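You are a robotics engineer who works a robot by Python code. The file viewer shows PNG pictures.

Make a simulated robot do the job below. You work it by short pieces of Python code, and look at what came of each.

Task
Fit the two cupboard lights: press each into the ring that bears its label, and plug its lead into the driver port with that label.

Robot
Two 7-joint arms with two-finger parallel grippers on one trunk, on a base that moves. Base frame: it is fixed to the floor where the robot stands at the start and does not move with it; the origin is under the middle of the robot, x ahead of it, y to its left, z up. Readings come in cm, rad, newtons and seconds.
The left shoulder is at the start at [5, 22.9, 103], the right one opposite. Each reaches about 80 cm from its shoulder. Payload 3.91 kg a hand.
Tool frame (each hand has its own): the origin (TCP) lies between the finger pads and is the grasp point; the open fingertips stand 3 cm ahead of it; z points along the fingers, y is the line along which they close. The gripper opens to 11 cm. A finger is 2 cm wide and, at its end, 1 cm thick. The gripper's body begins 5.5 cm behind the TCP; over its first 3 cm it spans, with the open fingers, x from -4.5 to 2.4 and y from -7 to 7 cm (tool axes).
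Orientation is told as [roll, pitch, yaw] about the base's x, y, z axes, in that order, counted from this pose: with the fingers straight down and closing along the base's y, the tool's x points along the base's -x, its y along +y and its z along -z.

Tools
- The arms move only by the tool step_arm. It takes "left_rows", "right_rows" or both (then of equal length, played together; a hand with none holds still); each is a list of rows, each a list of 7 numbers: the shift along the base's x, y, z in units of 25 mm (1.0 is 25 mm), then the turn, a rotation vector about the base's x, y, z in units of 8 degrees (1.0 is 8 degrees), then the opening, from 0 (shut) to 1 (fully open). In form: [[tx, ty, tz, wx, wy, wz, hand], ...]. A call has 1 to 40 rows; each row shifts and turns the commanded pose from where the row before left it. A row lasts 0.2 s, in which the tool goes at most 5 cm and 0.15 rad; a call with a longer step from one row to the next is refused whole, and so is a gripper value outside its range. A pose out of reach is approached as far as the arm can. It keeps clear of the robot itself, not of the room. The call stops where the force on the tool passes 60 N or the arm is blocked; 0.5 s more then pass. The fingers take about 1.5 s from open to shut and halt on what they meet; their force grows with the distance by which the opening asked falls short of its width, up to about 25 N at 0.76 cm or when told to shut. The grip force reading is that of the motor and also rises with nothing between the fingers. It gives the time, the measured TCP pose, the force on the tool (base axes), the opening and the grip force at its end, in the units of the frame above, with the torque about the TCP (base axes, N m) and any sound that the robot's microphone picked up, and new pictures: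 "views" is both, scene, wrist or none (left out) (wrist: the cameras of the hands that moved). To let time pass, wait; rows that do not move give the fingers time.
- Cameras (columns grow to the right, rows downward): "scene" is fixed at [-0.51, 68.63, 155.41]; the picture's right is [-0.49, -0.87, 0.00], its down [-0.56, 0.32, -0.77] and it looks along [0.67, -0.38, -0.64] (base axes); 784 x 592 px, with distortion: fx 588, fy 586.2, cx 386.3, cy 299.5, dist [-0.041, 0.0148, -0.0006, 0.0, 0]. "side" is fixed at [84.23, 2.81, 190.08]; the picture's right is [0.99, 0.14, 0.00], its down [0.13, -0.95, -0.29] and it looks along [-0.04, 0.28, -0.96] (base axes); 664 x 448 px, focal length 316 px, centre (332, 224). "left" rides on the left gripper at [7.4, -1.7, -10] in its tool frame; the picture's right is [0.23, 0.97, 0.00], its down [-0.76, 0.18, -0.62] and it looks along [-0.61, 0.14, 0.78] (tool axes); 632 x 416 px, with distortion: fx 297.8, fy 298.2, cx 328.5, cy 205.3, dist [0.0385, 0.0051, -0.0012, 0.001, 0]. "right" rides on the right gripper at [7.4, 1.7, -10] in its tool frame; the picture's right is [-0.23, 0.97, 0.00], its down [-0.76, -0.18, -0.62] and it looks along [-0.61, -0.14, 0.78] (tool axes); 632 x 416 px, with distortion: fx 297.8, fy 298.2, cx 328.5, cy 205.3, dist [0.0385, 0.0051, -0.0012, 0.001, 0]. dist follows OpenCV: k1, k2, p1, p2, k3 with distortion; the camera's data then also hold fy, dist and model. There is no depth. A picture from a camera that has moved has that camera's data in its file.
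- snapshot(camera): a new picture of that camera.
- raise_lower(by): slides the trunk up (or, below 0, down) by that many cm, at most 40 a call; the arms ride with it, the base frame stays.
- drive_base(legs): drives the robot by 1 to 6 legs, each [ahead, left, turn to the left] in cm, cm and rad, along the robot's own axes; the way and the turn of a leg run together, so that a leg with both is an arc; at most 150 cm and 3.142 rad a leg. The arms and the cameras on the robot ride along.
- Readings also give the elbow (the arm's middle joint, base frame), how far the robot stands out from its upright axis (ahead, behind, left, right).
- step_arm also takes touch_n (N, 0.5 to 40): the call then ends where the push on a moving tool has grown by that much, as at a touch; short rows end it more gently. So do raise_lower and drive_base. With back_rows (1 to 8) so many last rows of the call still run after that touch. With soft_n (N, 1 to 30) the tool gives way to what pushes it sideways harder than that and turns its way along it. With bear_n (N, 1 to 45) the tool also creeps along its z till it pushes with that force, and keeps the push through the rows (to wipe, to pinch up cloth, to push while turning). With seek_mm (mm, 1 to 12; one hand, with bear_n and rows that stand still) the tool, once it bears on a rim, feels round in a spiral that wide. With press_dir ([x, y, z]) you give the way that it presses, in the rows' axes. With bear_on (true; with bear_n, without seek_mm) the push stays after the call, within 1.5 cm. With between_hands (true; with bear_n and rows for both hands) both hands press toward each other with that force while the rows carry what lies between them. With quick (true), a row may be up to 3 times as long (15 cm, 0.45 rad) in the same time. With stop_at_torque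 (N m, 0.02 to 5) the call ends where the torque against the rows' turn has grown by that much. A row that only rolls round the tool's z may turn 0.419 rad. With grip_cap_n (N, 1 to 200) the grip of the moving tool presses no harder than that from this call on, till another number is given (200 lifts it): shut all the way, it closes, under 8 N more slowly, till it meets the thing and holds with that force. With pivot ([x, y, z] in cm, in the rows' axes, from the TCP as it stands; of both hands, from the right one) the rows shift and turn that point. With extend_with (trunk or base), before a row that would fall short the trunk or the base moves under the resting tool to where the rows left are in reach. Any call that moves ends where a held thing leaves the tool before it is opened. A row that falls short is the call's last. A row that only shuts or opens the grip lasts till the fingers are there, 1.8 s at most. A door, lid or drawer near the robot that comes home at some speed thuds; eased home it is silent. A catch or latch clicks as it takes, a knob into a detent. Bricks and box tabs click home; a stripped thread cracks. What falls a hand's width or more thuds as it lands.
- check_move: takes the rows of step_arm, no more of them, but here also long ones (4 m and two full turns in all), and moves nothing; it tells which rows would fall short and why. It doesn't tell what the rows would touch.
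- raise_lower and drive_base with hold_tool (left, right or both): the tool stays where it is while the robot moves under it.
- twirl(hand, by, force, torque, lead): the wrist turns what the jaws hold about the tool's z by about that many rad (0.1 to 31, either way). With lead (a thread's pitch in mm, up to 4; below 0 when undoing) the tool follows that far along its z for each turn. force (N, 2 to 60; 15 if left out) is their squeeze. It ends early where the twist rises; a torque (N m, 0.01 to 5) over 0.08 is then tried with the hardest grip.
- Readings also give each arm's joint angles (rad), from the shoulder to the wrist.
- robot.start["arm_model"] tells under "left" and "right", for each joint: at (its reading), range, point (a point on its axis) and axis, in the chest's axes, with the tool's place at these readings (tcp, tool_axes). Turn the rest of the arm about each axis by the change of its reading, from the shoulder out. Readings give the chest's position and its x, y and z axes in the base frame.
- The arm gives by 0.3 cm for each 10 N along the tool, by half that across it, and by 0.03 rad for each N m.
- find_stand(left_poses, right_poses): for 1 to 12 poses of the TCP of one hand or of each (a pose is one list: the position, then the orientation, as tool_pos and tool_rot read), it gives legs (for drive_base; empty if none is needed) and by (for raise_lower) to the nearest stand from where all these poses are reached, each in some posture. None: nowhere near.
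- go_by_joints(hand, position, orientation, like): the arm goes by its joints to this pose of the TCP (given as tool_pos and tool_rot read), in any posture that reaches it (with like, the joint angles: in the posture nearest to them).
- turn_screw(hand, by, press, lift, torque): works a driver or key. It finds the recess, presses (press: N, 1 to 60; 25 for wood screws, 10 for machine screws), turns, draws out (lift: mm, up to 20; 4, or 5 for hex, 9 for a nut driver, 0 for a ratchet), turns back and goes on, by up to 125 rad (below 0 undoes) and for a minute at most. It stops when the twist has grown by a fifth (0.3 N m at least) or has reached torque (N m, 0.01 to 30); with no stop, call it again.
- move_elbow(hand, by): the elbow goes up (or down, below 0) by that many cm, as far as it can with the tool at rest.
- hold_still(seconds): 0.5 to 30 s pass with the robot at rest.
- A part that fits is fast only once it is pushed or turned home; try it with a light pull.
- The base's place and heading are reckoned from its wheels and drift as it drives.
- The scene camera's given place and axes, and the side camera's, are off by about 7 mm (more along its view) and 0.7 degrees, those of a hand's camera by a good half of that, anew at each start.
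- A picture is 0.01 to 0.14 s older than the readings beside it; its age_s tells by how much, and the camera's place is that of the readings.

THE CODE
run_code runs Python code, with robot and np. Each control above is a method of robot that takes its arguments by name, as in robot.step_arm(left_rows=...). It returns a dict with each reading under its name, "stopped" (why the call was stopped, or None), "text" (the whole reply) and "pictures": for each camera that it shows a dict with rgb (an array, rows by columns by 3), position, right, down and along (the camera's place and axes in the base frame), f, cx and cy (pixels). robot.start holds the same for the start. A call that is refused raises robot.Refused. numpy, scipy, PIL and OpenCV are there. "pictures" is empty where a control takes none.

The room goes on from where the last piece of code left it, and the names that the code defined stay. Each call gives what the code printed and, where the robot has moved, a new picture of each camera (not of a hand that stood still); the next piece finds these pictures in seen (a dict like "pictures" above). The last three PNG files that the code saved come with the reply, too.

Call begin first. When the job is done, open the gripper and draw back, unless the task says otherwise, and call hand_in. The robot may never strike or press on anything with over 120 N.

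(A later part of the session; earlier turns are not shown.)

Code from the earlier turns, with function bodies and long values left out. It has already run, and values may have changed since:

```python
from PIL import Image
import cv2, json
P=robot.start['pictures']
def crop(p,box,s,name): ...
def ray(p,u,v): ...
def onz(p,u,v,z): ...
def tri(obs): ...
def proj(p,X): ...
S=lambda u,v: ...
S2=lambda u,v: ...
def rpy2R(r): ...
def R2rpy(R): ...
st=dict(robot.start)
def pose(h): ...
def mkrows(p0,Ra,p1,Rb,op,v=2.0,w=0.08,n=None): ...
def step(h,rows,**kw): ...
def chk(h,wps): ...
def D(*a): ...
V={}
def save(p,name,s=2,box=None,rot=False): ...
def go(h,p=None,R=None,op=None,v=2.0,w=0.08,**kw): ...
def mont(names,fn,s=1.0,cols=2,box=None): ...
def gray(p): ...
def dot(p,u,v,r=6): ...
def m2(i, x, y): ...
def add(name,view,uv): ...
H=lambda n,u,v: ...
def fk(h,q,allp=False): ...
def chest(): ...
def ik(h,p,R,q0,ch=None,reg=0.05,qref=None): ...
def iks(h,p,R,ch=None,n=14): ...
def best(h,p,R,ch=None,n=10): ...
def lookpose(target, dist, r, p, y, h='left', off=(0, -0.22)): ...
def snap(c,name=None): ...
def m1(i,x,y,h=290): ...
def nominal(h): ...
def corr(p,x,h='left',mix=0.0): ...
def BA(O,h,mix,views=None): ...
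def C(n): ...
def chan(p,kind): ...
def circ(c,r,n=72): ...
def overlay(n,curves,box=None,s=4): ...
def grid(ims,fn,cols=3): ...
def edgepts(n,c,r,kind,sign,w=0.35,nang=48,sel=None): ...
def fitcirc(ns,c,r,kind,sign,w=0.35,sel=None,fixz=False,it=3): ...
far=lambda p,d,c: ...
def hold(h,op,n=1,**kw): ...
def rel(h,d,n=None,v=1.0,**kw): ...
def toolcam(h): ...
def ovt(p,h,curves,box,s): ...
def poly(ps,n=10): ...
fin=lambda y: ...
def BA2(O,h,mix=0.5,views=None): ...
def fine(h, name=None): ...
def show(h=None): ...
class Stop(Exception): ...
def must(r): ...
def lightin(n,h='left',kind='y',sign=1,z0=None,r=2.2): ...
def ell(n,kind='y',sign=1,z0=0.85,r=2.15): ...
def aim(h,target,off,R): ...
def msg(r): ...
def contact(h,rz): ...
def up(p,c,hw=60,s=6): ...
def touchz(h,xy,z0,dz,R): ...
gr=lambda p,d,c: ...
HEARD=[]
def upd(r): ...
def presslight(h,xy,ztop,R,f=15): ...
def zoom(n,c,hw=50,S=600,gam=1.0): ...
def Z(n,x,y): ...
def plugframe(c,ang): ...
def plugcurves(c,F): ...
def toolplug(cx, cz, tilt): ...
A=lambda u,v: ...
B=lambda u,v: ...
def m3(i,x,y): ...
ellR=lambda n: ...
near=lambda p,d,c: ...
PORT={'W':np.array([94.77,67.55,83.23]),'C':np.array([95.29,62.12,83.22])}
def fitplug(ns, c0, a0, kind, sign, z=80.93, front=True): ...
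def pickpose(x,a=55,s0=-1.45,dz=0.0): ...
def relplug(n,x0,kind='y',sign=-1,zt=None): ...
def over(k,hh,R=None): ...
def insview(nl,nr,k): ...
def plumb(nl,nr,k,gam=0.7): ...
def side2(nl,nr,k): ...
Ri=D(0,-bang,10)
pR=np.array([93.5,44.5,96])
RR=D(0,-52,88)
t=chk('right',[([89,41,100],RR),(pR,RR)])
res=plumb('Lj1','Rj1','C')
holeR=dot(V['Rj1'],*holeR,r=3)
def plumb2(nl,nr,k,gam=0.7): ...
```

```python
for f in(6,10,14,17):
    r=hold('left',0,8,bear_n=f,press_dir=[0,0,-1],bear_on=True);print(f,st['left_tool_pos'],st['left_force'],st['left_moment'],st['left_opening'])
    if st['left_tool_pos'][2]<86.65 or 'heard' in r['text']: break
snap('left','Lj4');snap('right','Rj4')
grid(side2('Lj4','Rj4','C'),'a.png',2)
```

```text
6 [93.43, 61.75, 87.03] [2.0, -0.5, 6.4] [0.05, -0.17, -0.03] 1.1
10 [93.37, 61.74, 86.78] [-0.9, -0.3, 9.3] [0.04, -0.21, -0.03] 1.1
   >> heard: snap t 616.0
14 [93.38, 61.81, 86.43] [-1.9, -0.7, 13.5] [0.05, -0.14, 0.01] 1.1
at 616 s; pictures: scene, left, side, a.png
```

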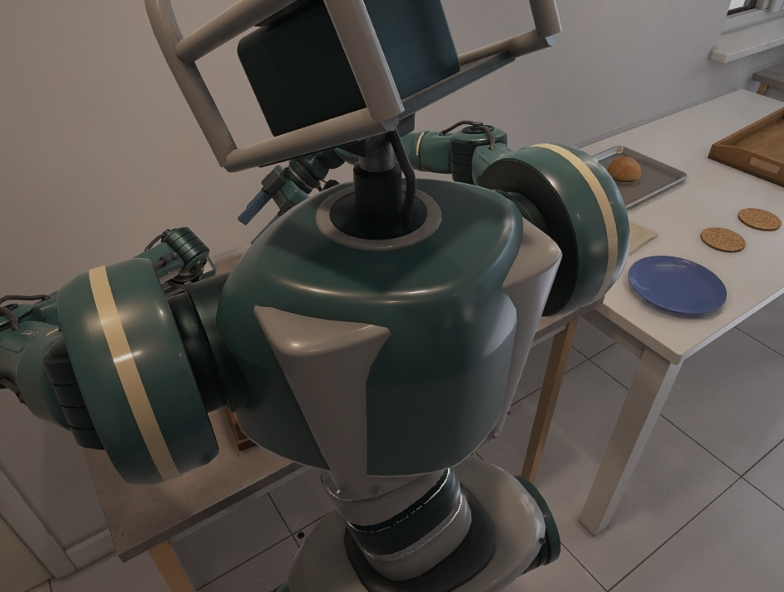

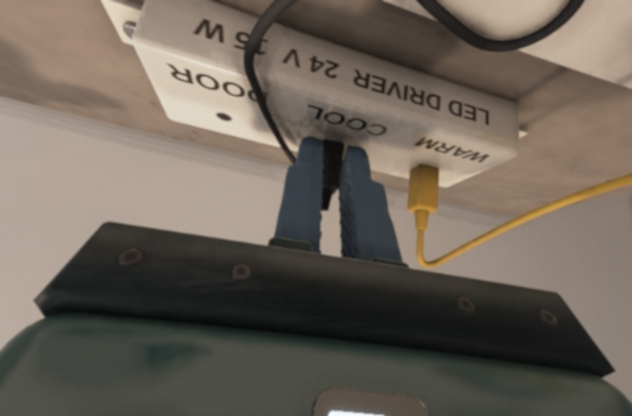

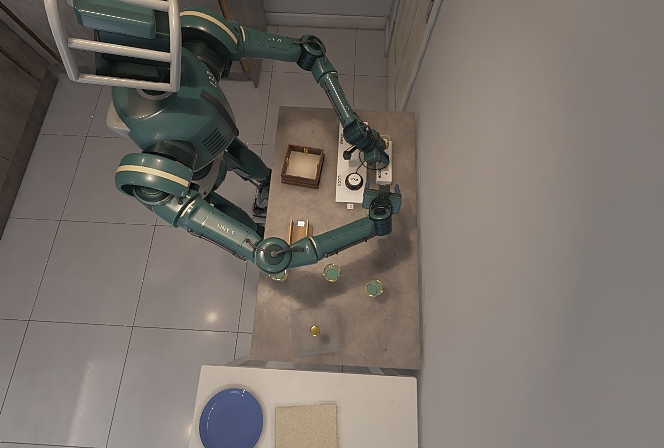

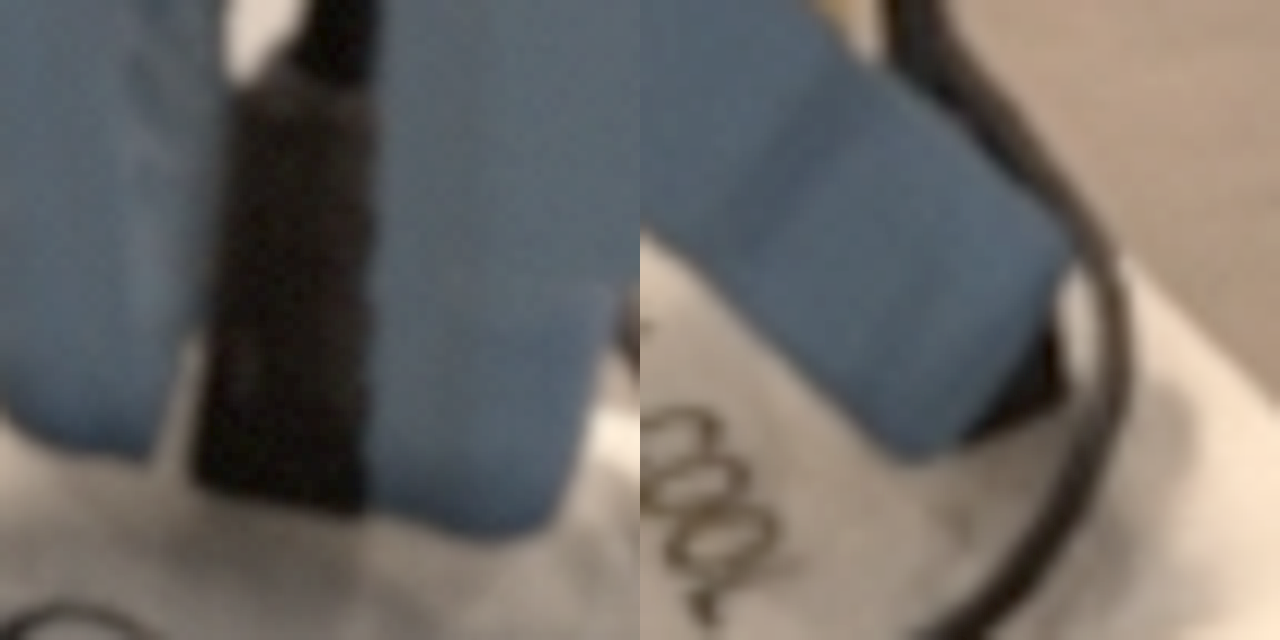

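```python
r=hold('left',0,6,bear_n=5,press_dir=[0,0,-1],bear_on=True);print(st['left_tool_pos'],st['left_force'])
hold('left',0.21,1);hold('left',0.21,2);show('left');snap('left','Lj5');snap('right','Rj5')
zt_=Ri@np.array([0,0,1.]);back=np.array([-zt_[0],-zt_[1],0]);back/=np.linalg.norm(back)
r=rel('left',back*0.4+[0,0,0.4],n=2,touch_n=3)
r=rel('left',-zt_*2.5+back*1.8,v=0.4,touch_n=3);fine('left','Lj6');fine('right','Rj6');show('left')
grid(side2('Lj5','Rj5','C')+side2('Lj6','Rj6','C'),'a.png',2)
```

```text
[93.4, 61.81, 86.44] [0.2, -1.7, 4.0]
left pos [93.23 61.8  86.15] rpy [  0.3 -34.8   9.8] F [-0.9, -1.1, -0.3] M [-0.02, -0.02, -0.01] op 2.32 gf 0.0 
   q [1.103, 0.452, -1.468, 1.412, 0.574, -1.196, 1.309] elb [64.42, 82.97, 107.53]
   stopped: None base [33.89, 48.35, 0.006] chest [33.88, 48.19, 120.32] t 618.7
left pos [89.74 61.13 88.46] rpy [  0.3 -34.8   9.9] F [-0.4, 0.6, -0.4] M [0.01, 0.02, 0.0] op 2.32 gf 0.2 
   q [1.103, 0.513, -1.452, 1.614, 0.56, -1.323, 1.375] elb [63.71, 84.93, 107.84]
   stopped: None base [33.89, 48.35, 0.006] chest [33.88, 48.18, 120.32] t 622.9
at 623 s; pictures: scene, left, side, a.png
```

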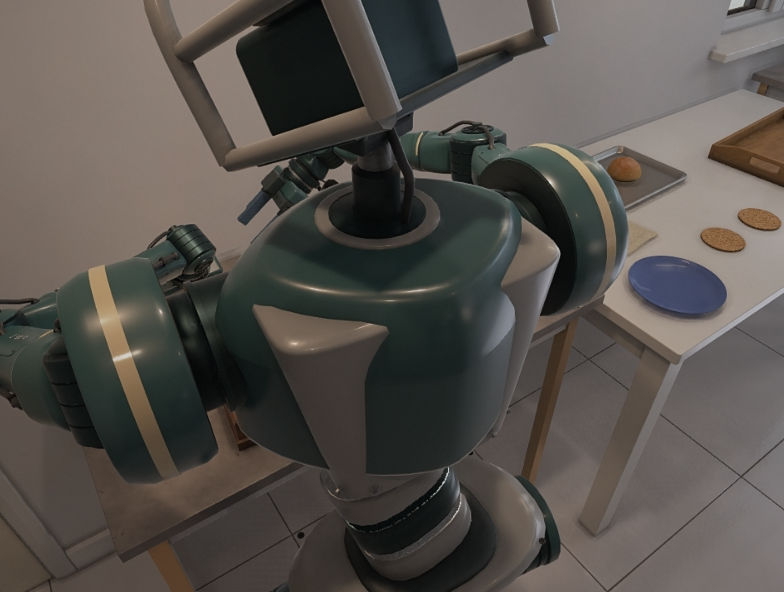

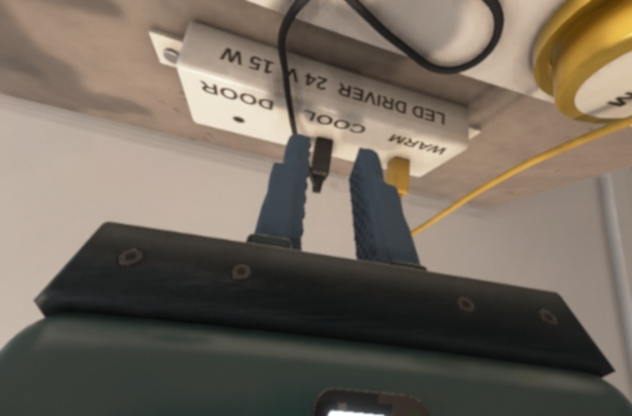

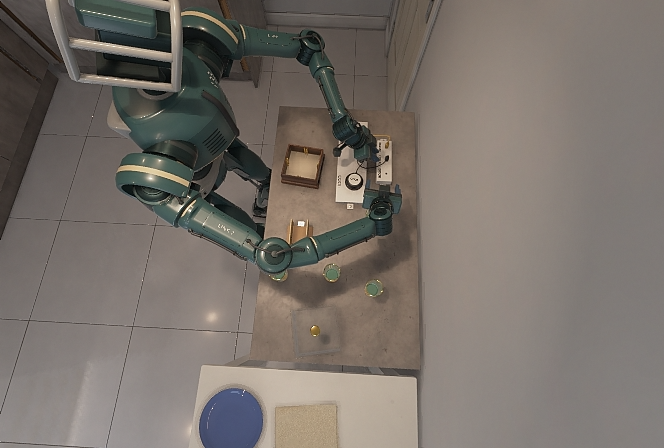

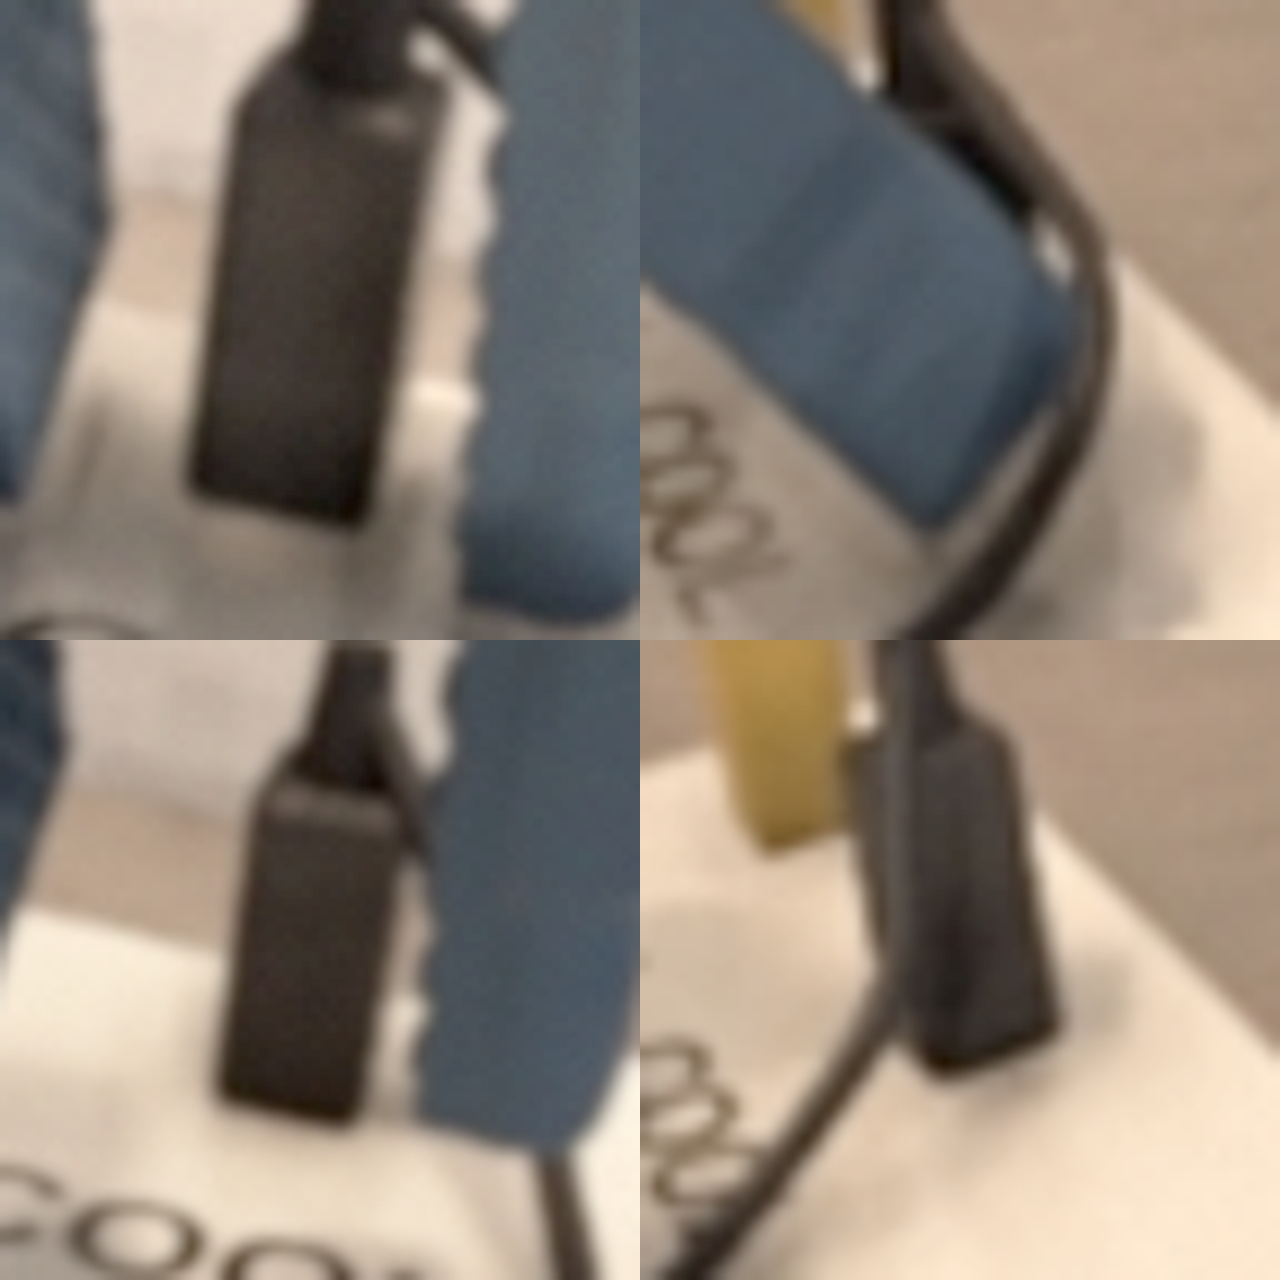

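```python
rel('left',[-2,-0.3,5],v=0.7,touch_n=3)
go('left',[84,62,100],D(0,-8,5),v=1,op=1.0);fine('left','Lf1')
go('left',[70,82,108],D(0,0,0),v=1.5)
go('right',[88,44,102],D(0,-40,70),v=1.2,op=1.0)
p_,R_=lookpose([88,63,83],34,0,-15,25,'right',off=(0,-.33));print(p_)
t=chk('right',[(p_,R_)]);print(t)
if 'every row' in t: go('right',p_,R_,v=1.5)
fine('right','Rf1');show()
Image.fromarray(np.asarray(V['Rf1']['rgb']).astype(np.uint8)).crop((130,0,560,230)).resize((1505,805),Image.BICUBIC).rotate(180).save('a.png')
Image.fromarray(np.asarray(V['Lf1']['rgb']).astype(np.uint8)).crop((100,0,560,230)).resize((1380,690),Image.BICUBIC).rotate(180).save('b.png')
print(HEARD)
```

```text
[ 78.8   59.71 103.01]
every row is in reach
left pos [ 69.92  82.01 108.17] rpy [0.1 0.2 0.2] F [0.0, -0.5, -0.1] M [0.01, 0.02, 0.02] op 11.0 gf 0.1 
   q [1.271, 1.309, -0.983, 2.107, 1.658, -1.868, 0.787] elb [48.22, 100.78, 118.52]
right pos [ 78.65  59.61 103.05] rpy [  0. -15.  25.] F [0.1, 0.7, 0.2] M [-0.01, -0.03, 0.0] op 10.98 gf 0.1 
   q [2.032, -0.113, -2.047, 1.48, 1.88, -0.998, 1.04] elb [66.72, 30.93, 132.66]
   stopped: None base [33.89, 48.35, 0.006] chest [33.84, 48.32, 120.18] t 637.5
[(239.2, 'heard: snap'), (426.7, 'heard: snap'), (522.2, 'heard: snap'), (616.0, 'heard: snap')]
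at 637 s; pictures: scene, right, left, side, a.png, b.png
```

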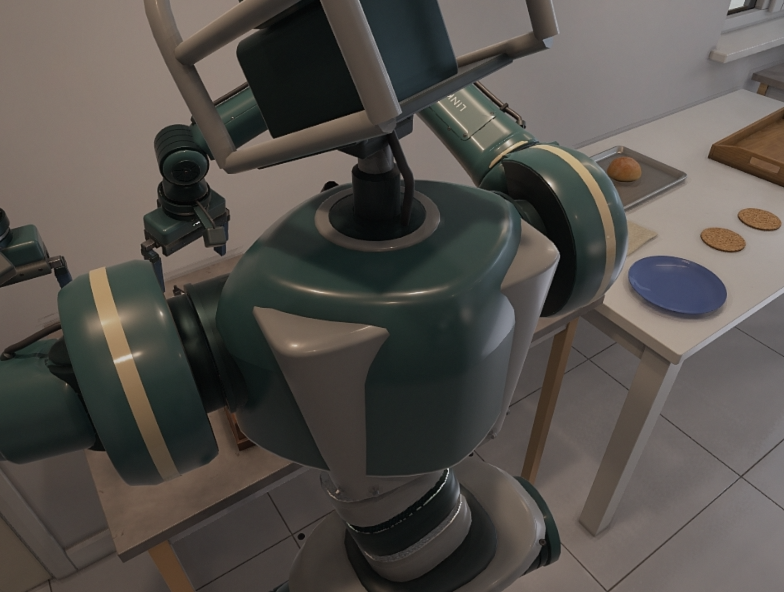

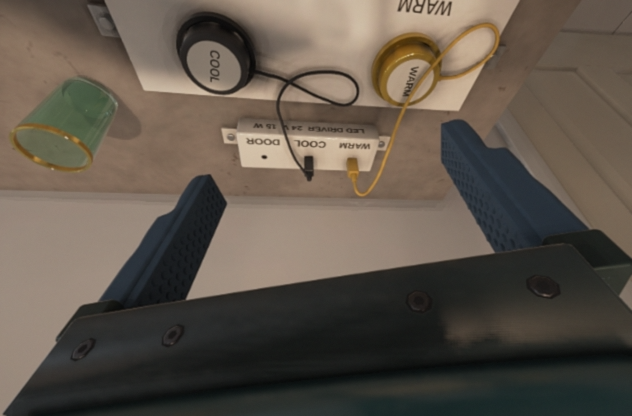

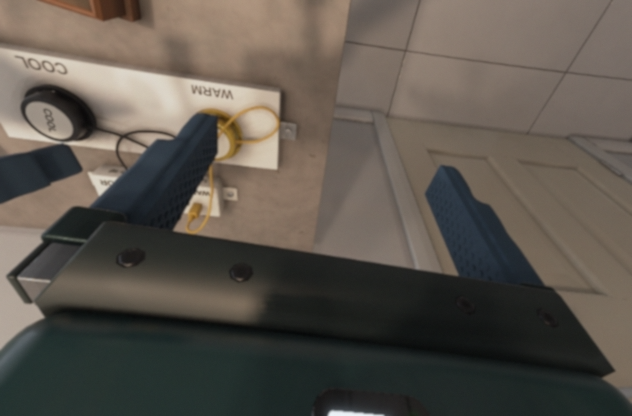

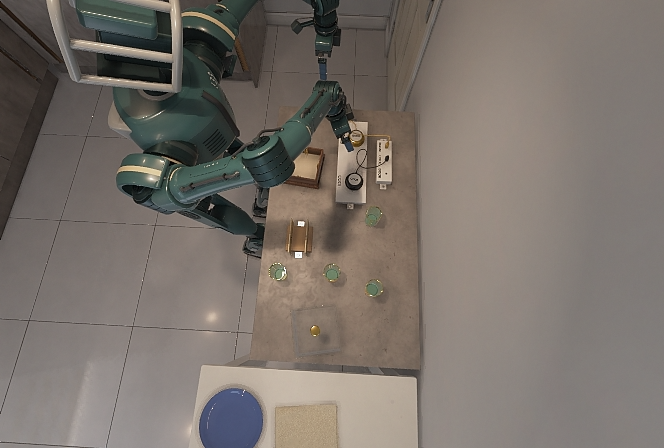

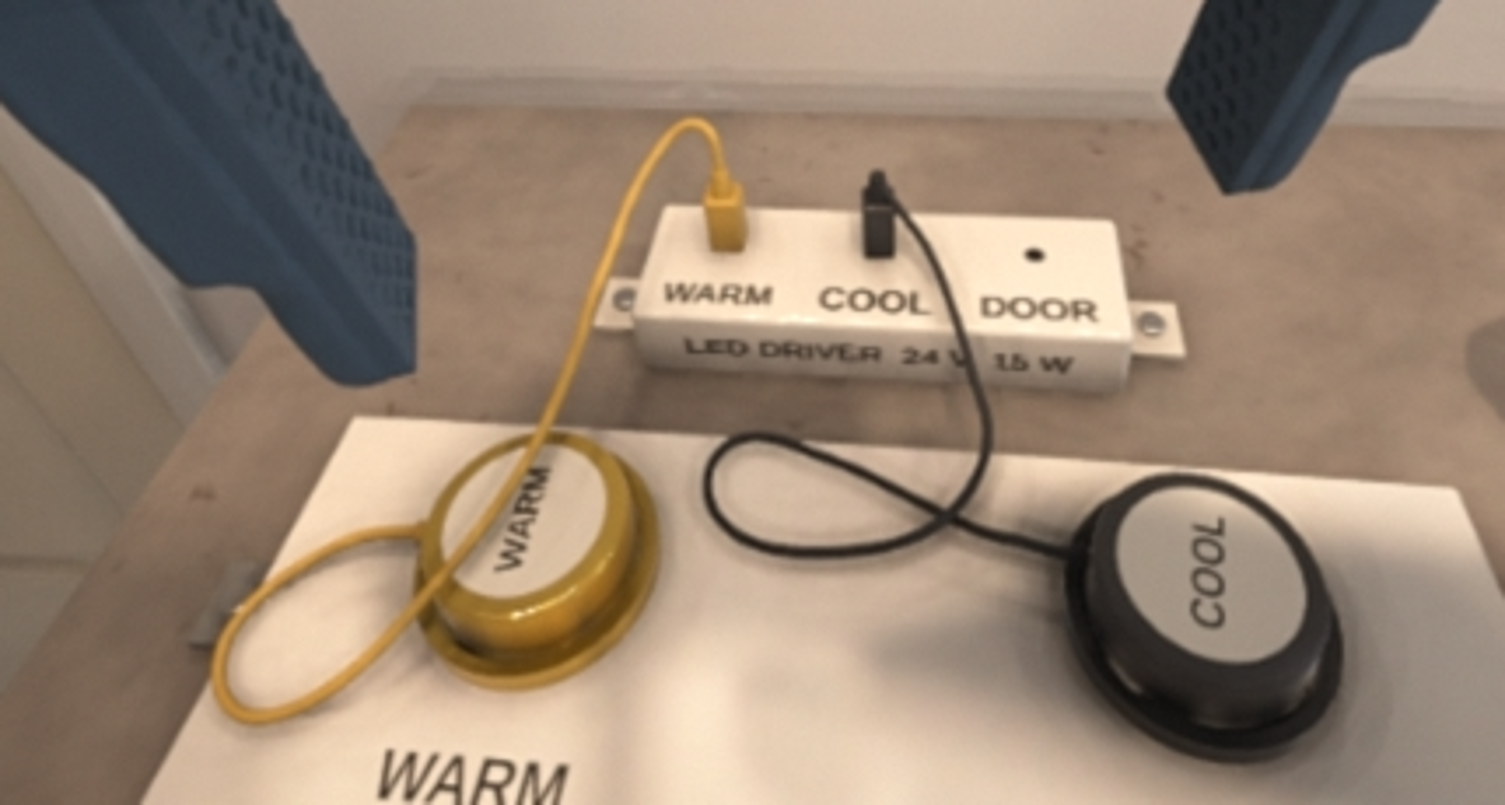

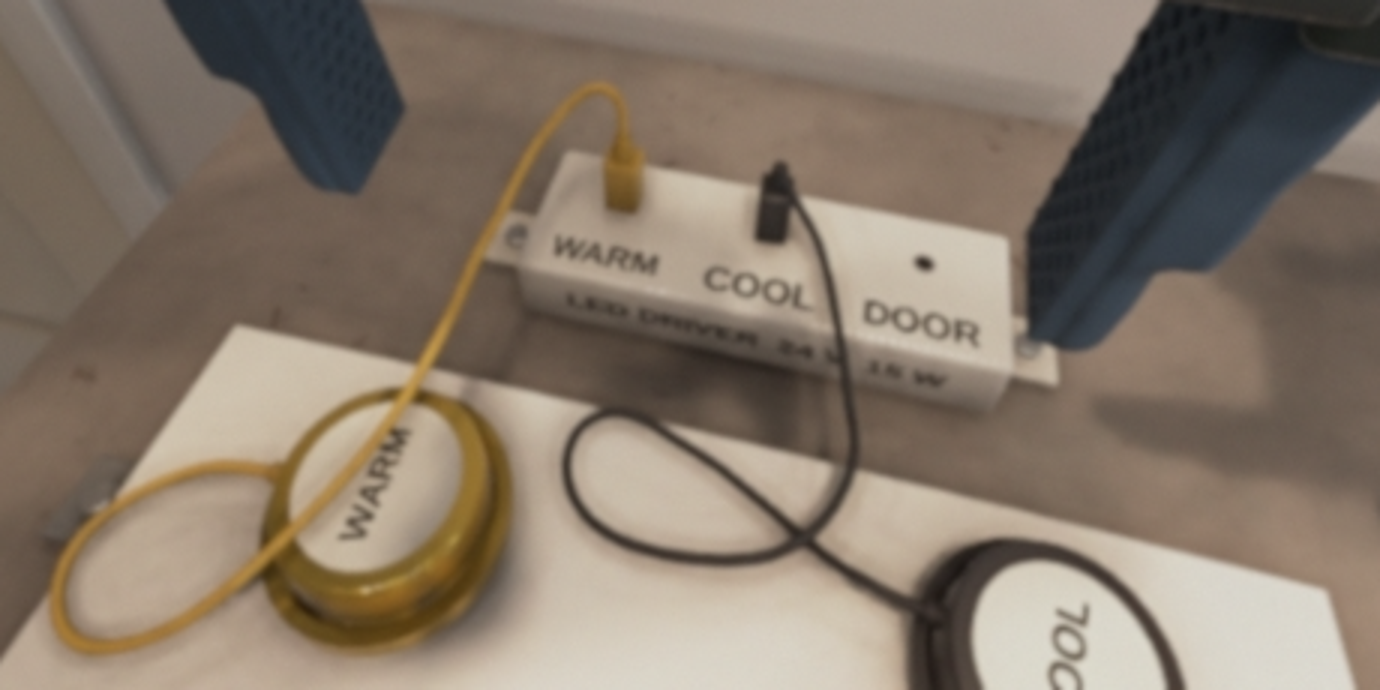

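```python
go('right',[68,34,112],D(0,0,0),v=1.5)
go('left',[66,78,112],D(0,0,0),v=1.5)
r=upd(robot.drive_base(legs=[[-32,0,0],[0,-40,0]]));msg(r)
r=upd(robot.hold_still(seconds=5));msg(r);show()
s1=snap('side');s2=snap('scene')
a=np.asarray(P['side']['rgb']).astype(np.uint8)[95:380,240:430];b=np.asarray(s1['rgb']).astype(np.uint8)[95:380,240:430]
d=np.clip(np.abs(a.astype(int)-b.astype(int))*3,0,255).astype(np.uint8)
Image.fromarray(np.hstack([a,b,d])).resize((570*3,285*3),Image.LANCZOS).save('a.png')
crop(s2,(70,250,350,460),4,'b.png');print(HEARD)
```

```text
[]
[]
left pos [ 34.23  38.05 111.97] rpy [ 0.2  0.1 -0.6] F [0.5, -0.1, -0.2] M [0.01, -0.01, -0.01] op 11.0 gf 0.1 
   q [1.365, 1.258, -0.916, 2.25, 1.819, -1.965, 1.011] elb [18.36, 60.49, 118.94]
right pos [ 36.19  -5.65 111.88] rpy [ 0.  -0.1 -0.5] F [0.3, -0.7, 0.3] M [-0.03, 0.0, -0.03] op 10.98 gf 0.1 
   q [2.447, 0.66, -2.152, 2.157, 2.157, -1.264, 1.21] elb [24.23, -31.81, 139.06]
   stopped: None base [2.33, 8.74, -0.003] chest [1.96, 8.62, 120.01] t 653.9
[(239.2, 'heard: snap'), (426.7, 'heard: snap'), (522.2, 'heard: snap'), (616.0, 'heard: snap')]
at 654 s; pictures: scene, right, left, side, a.png, b.png
```

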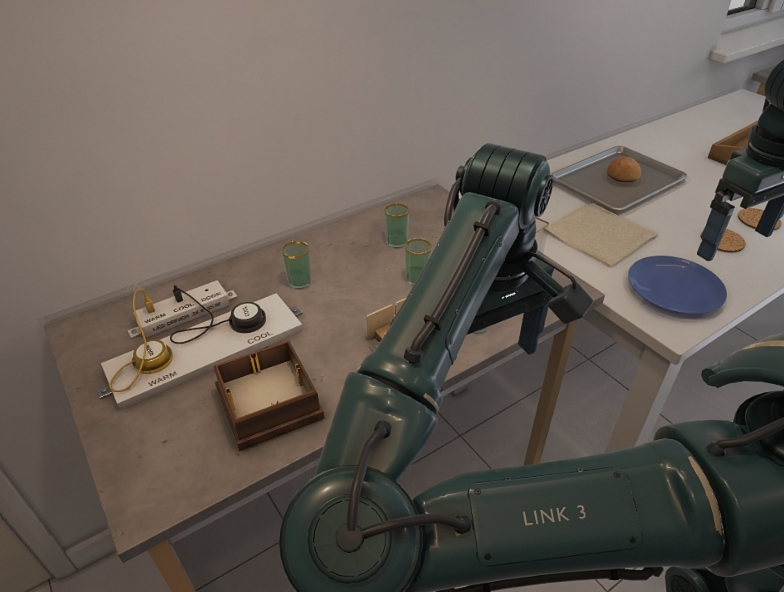

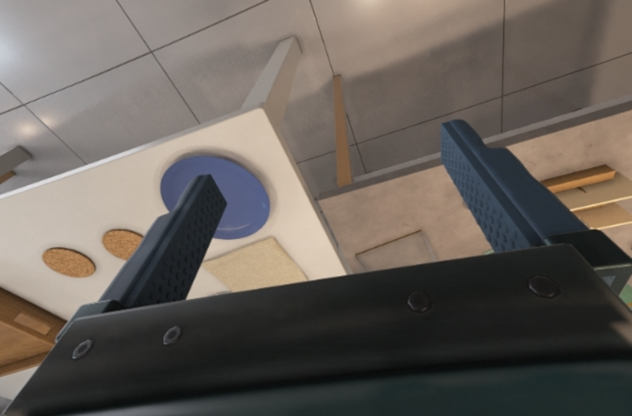

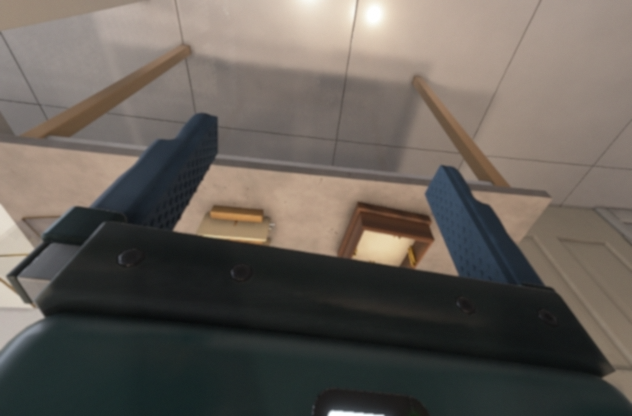

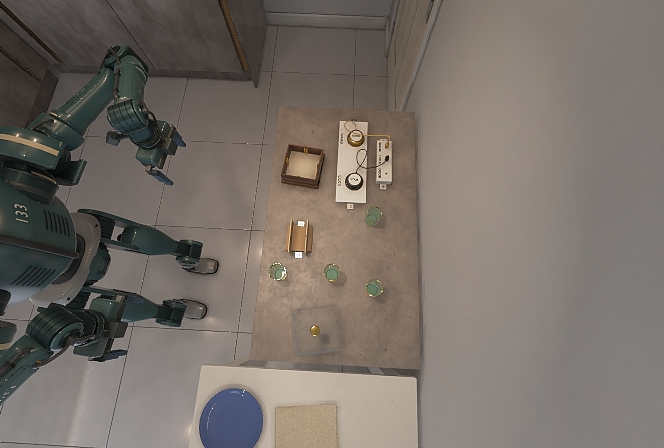

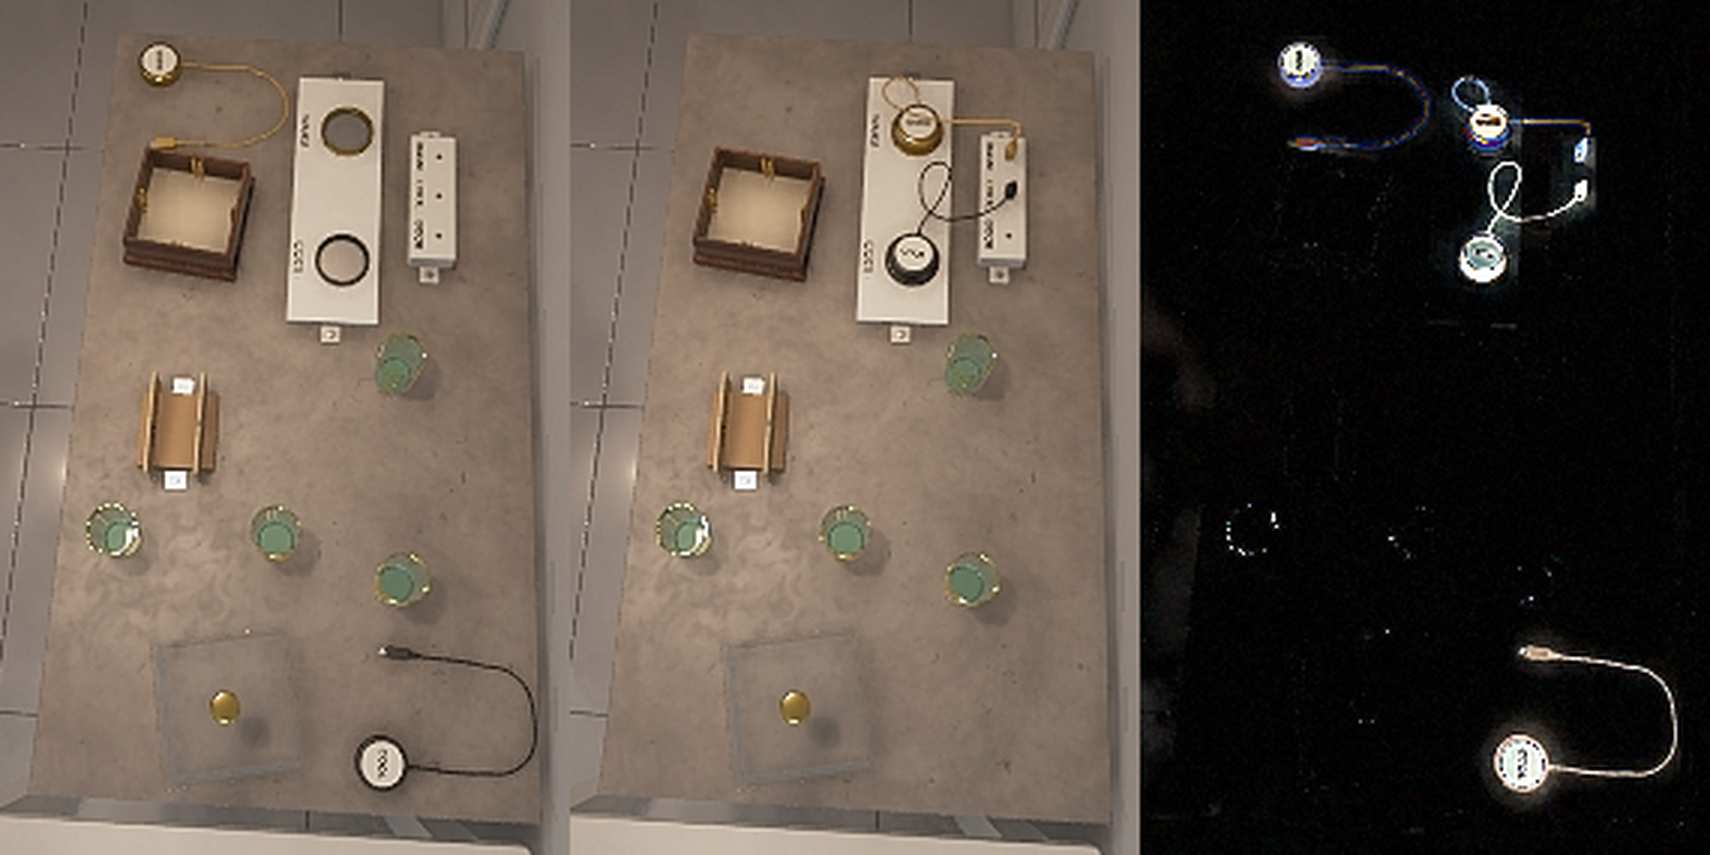

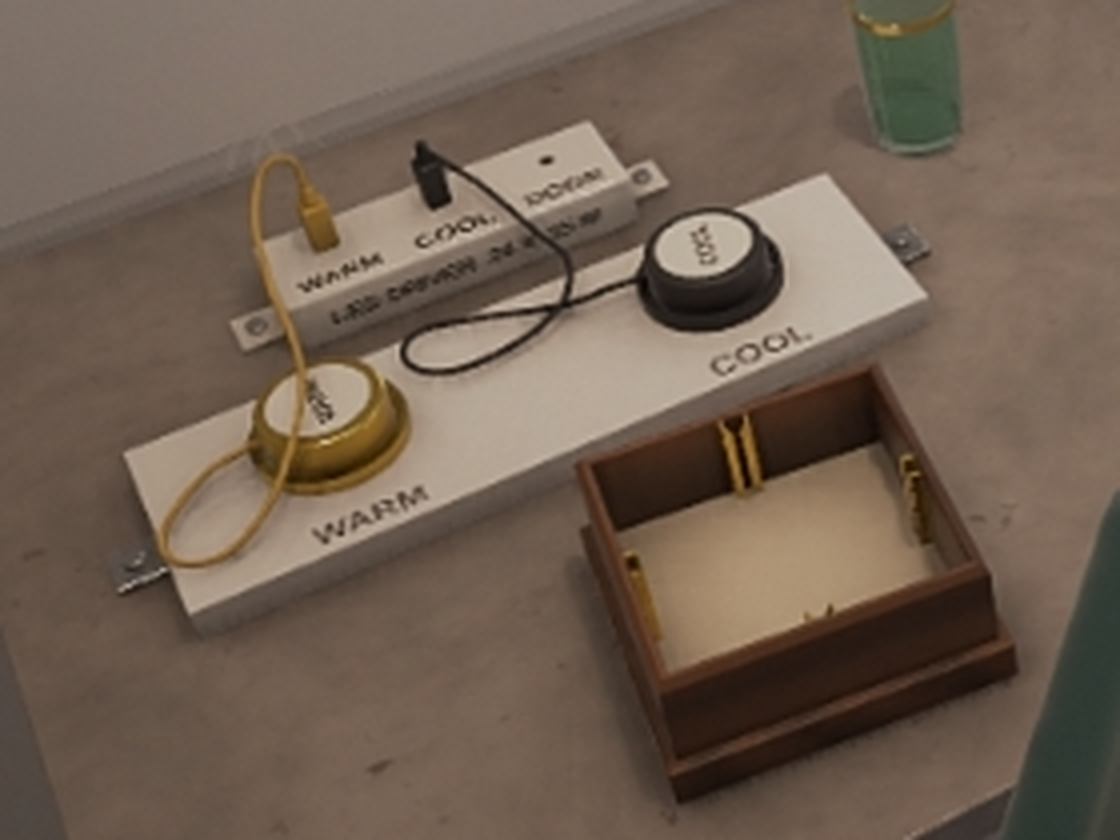

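Request:
hand_in()

```text
Handed in.
```

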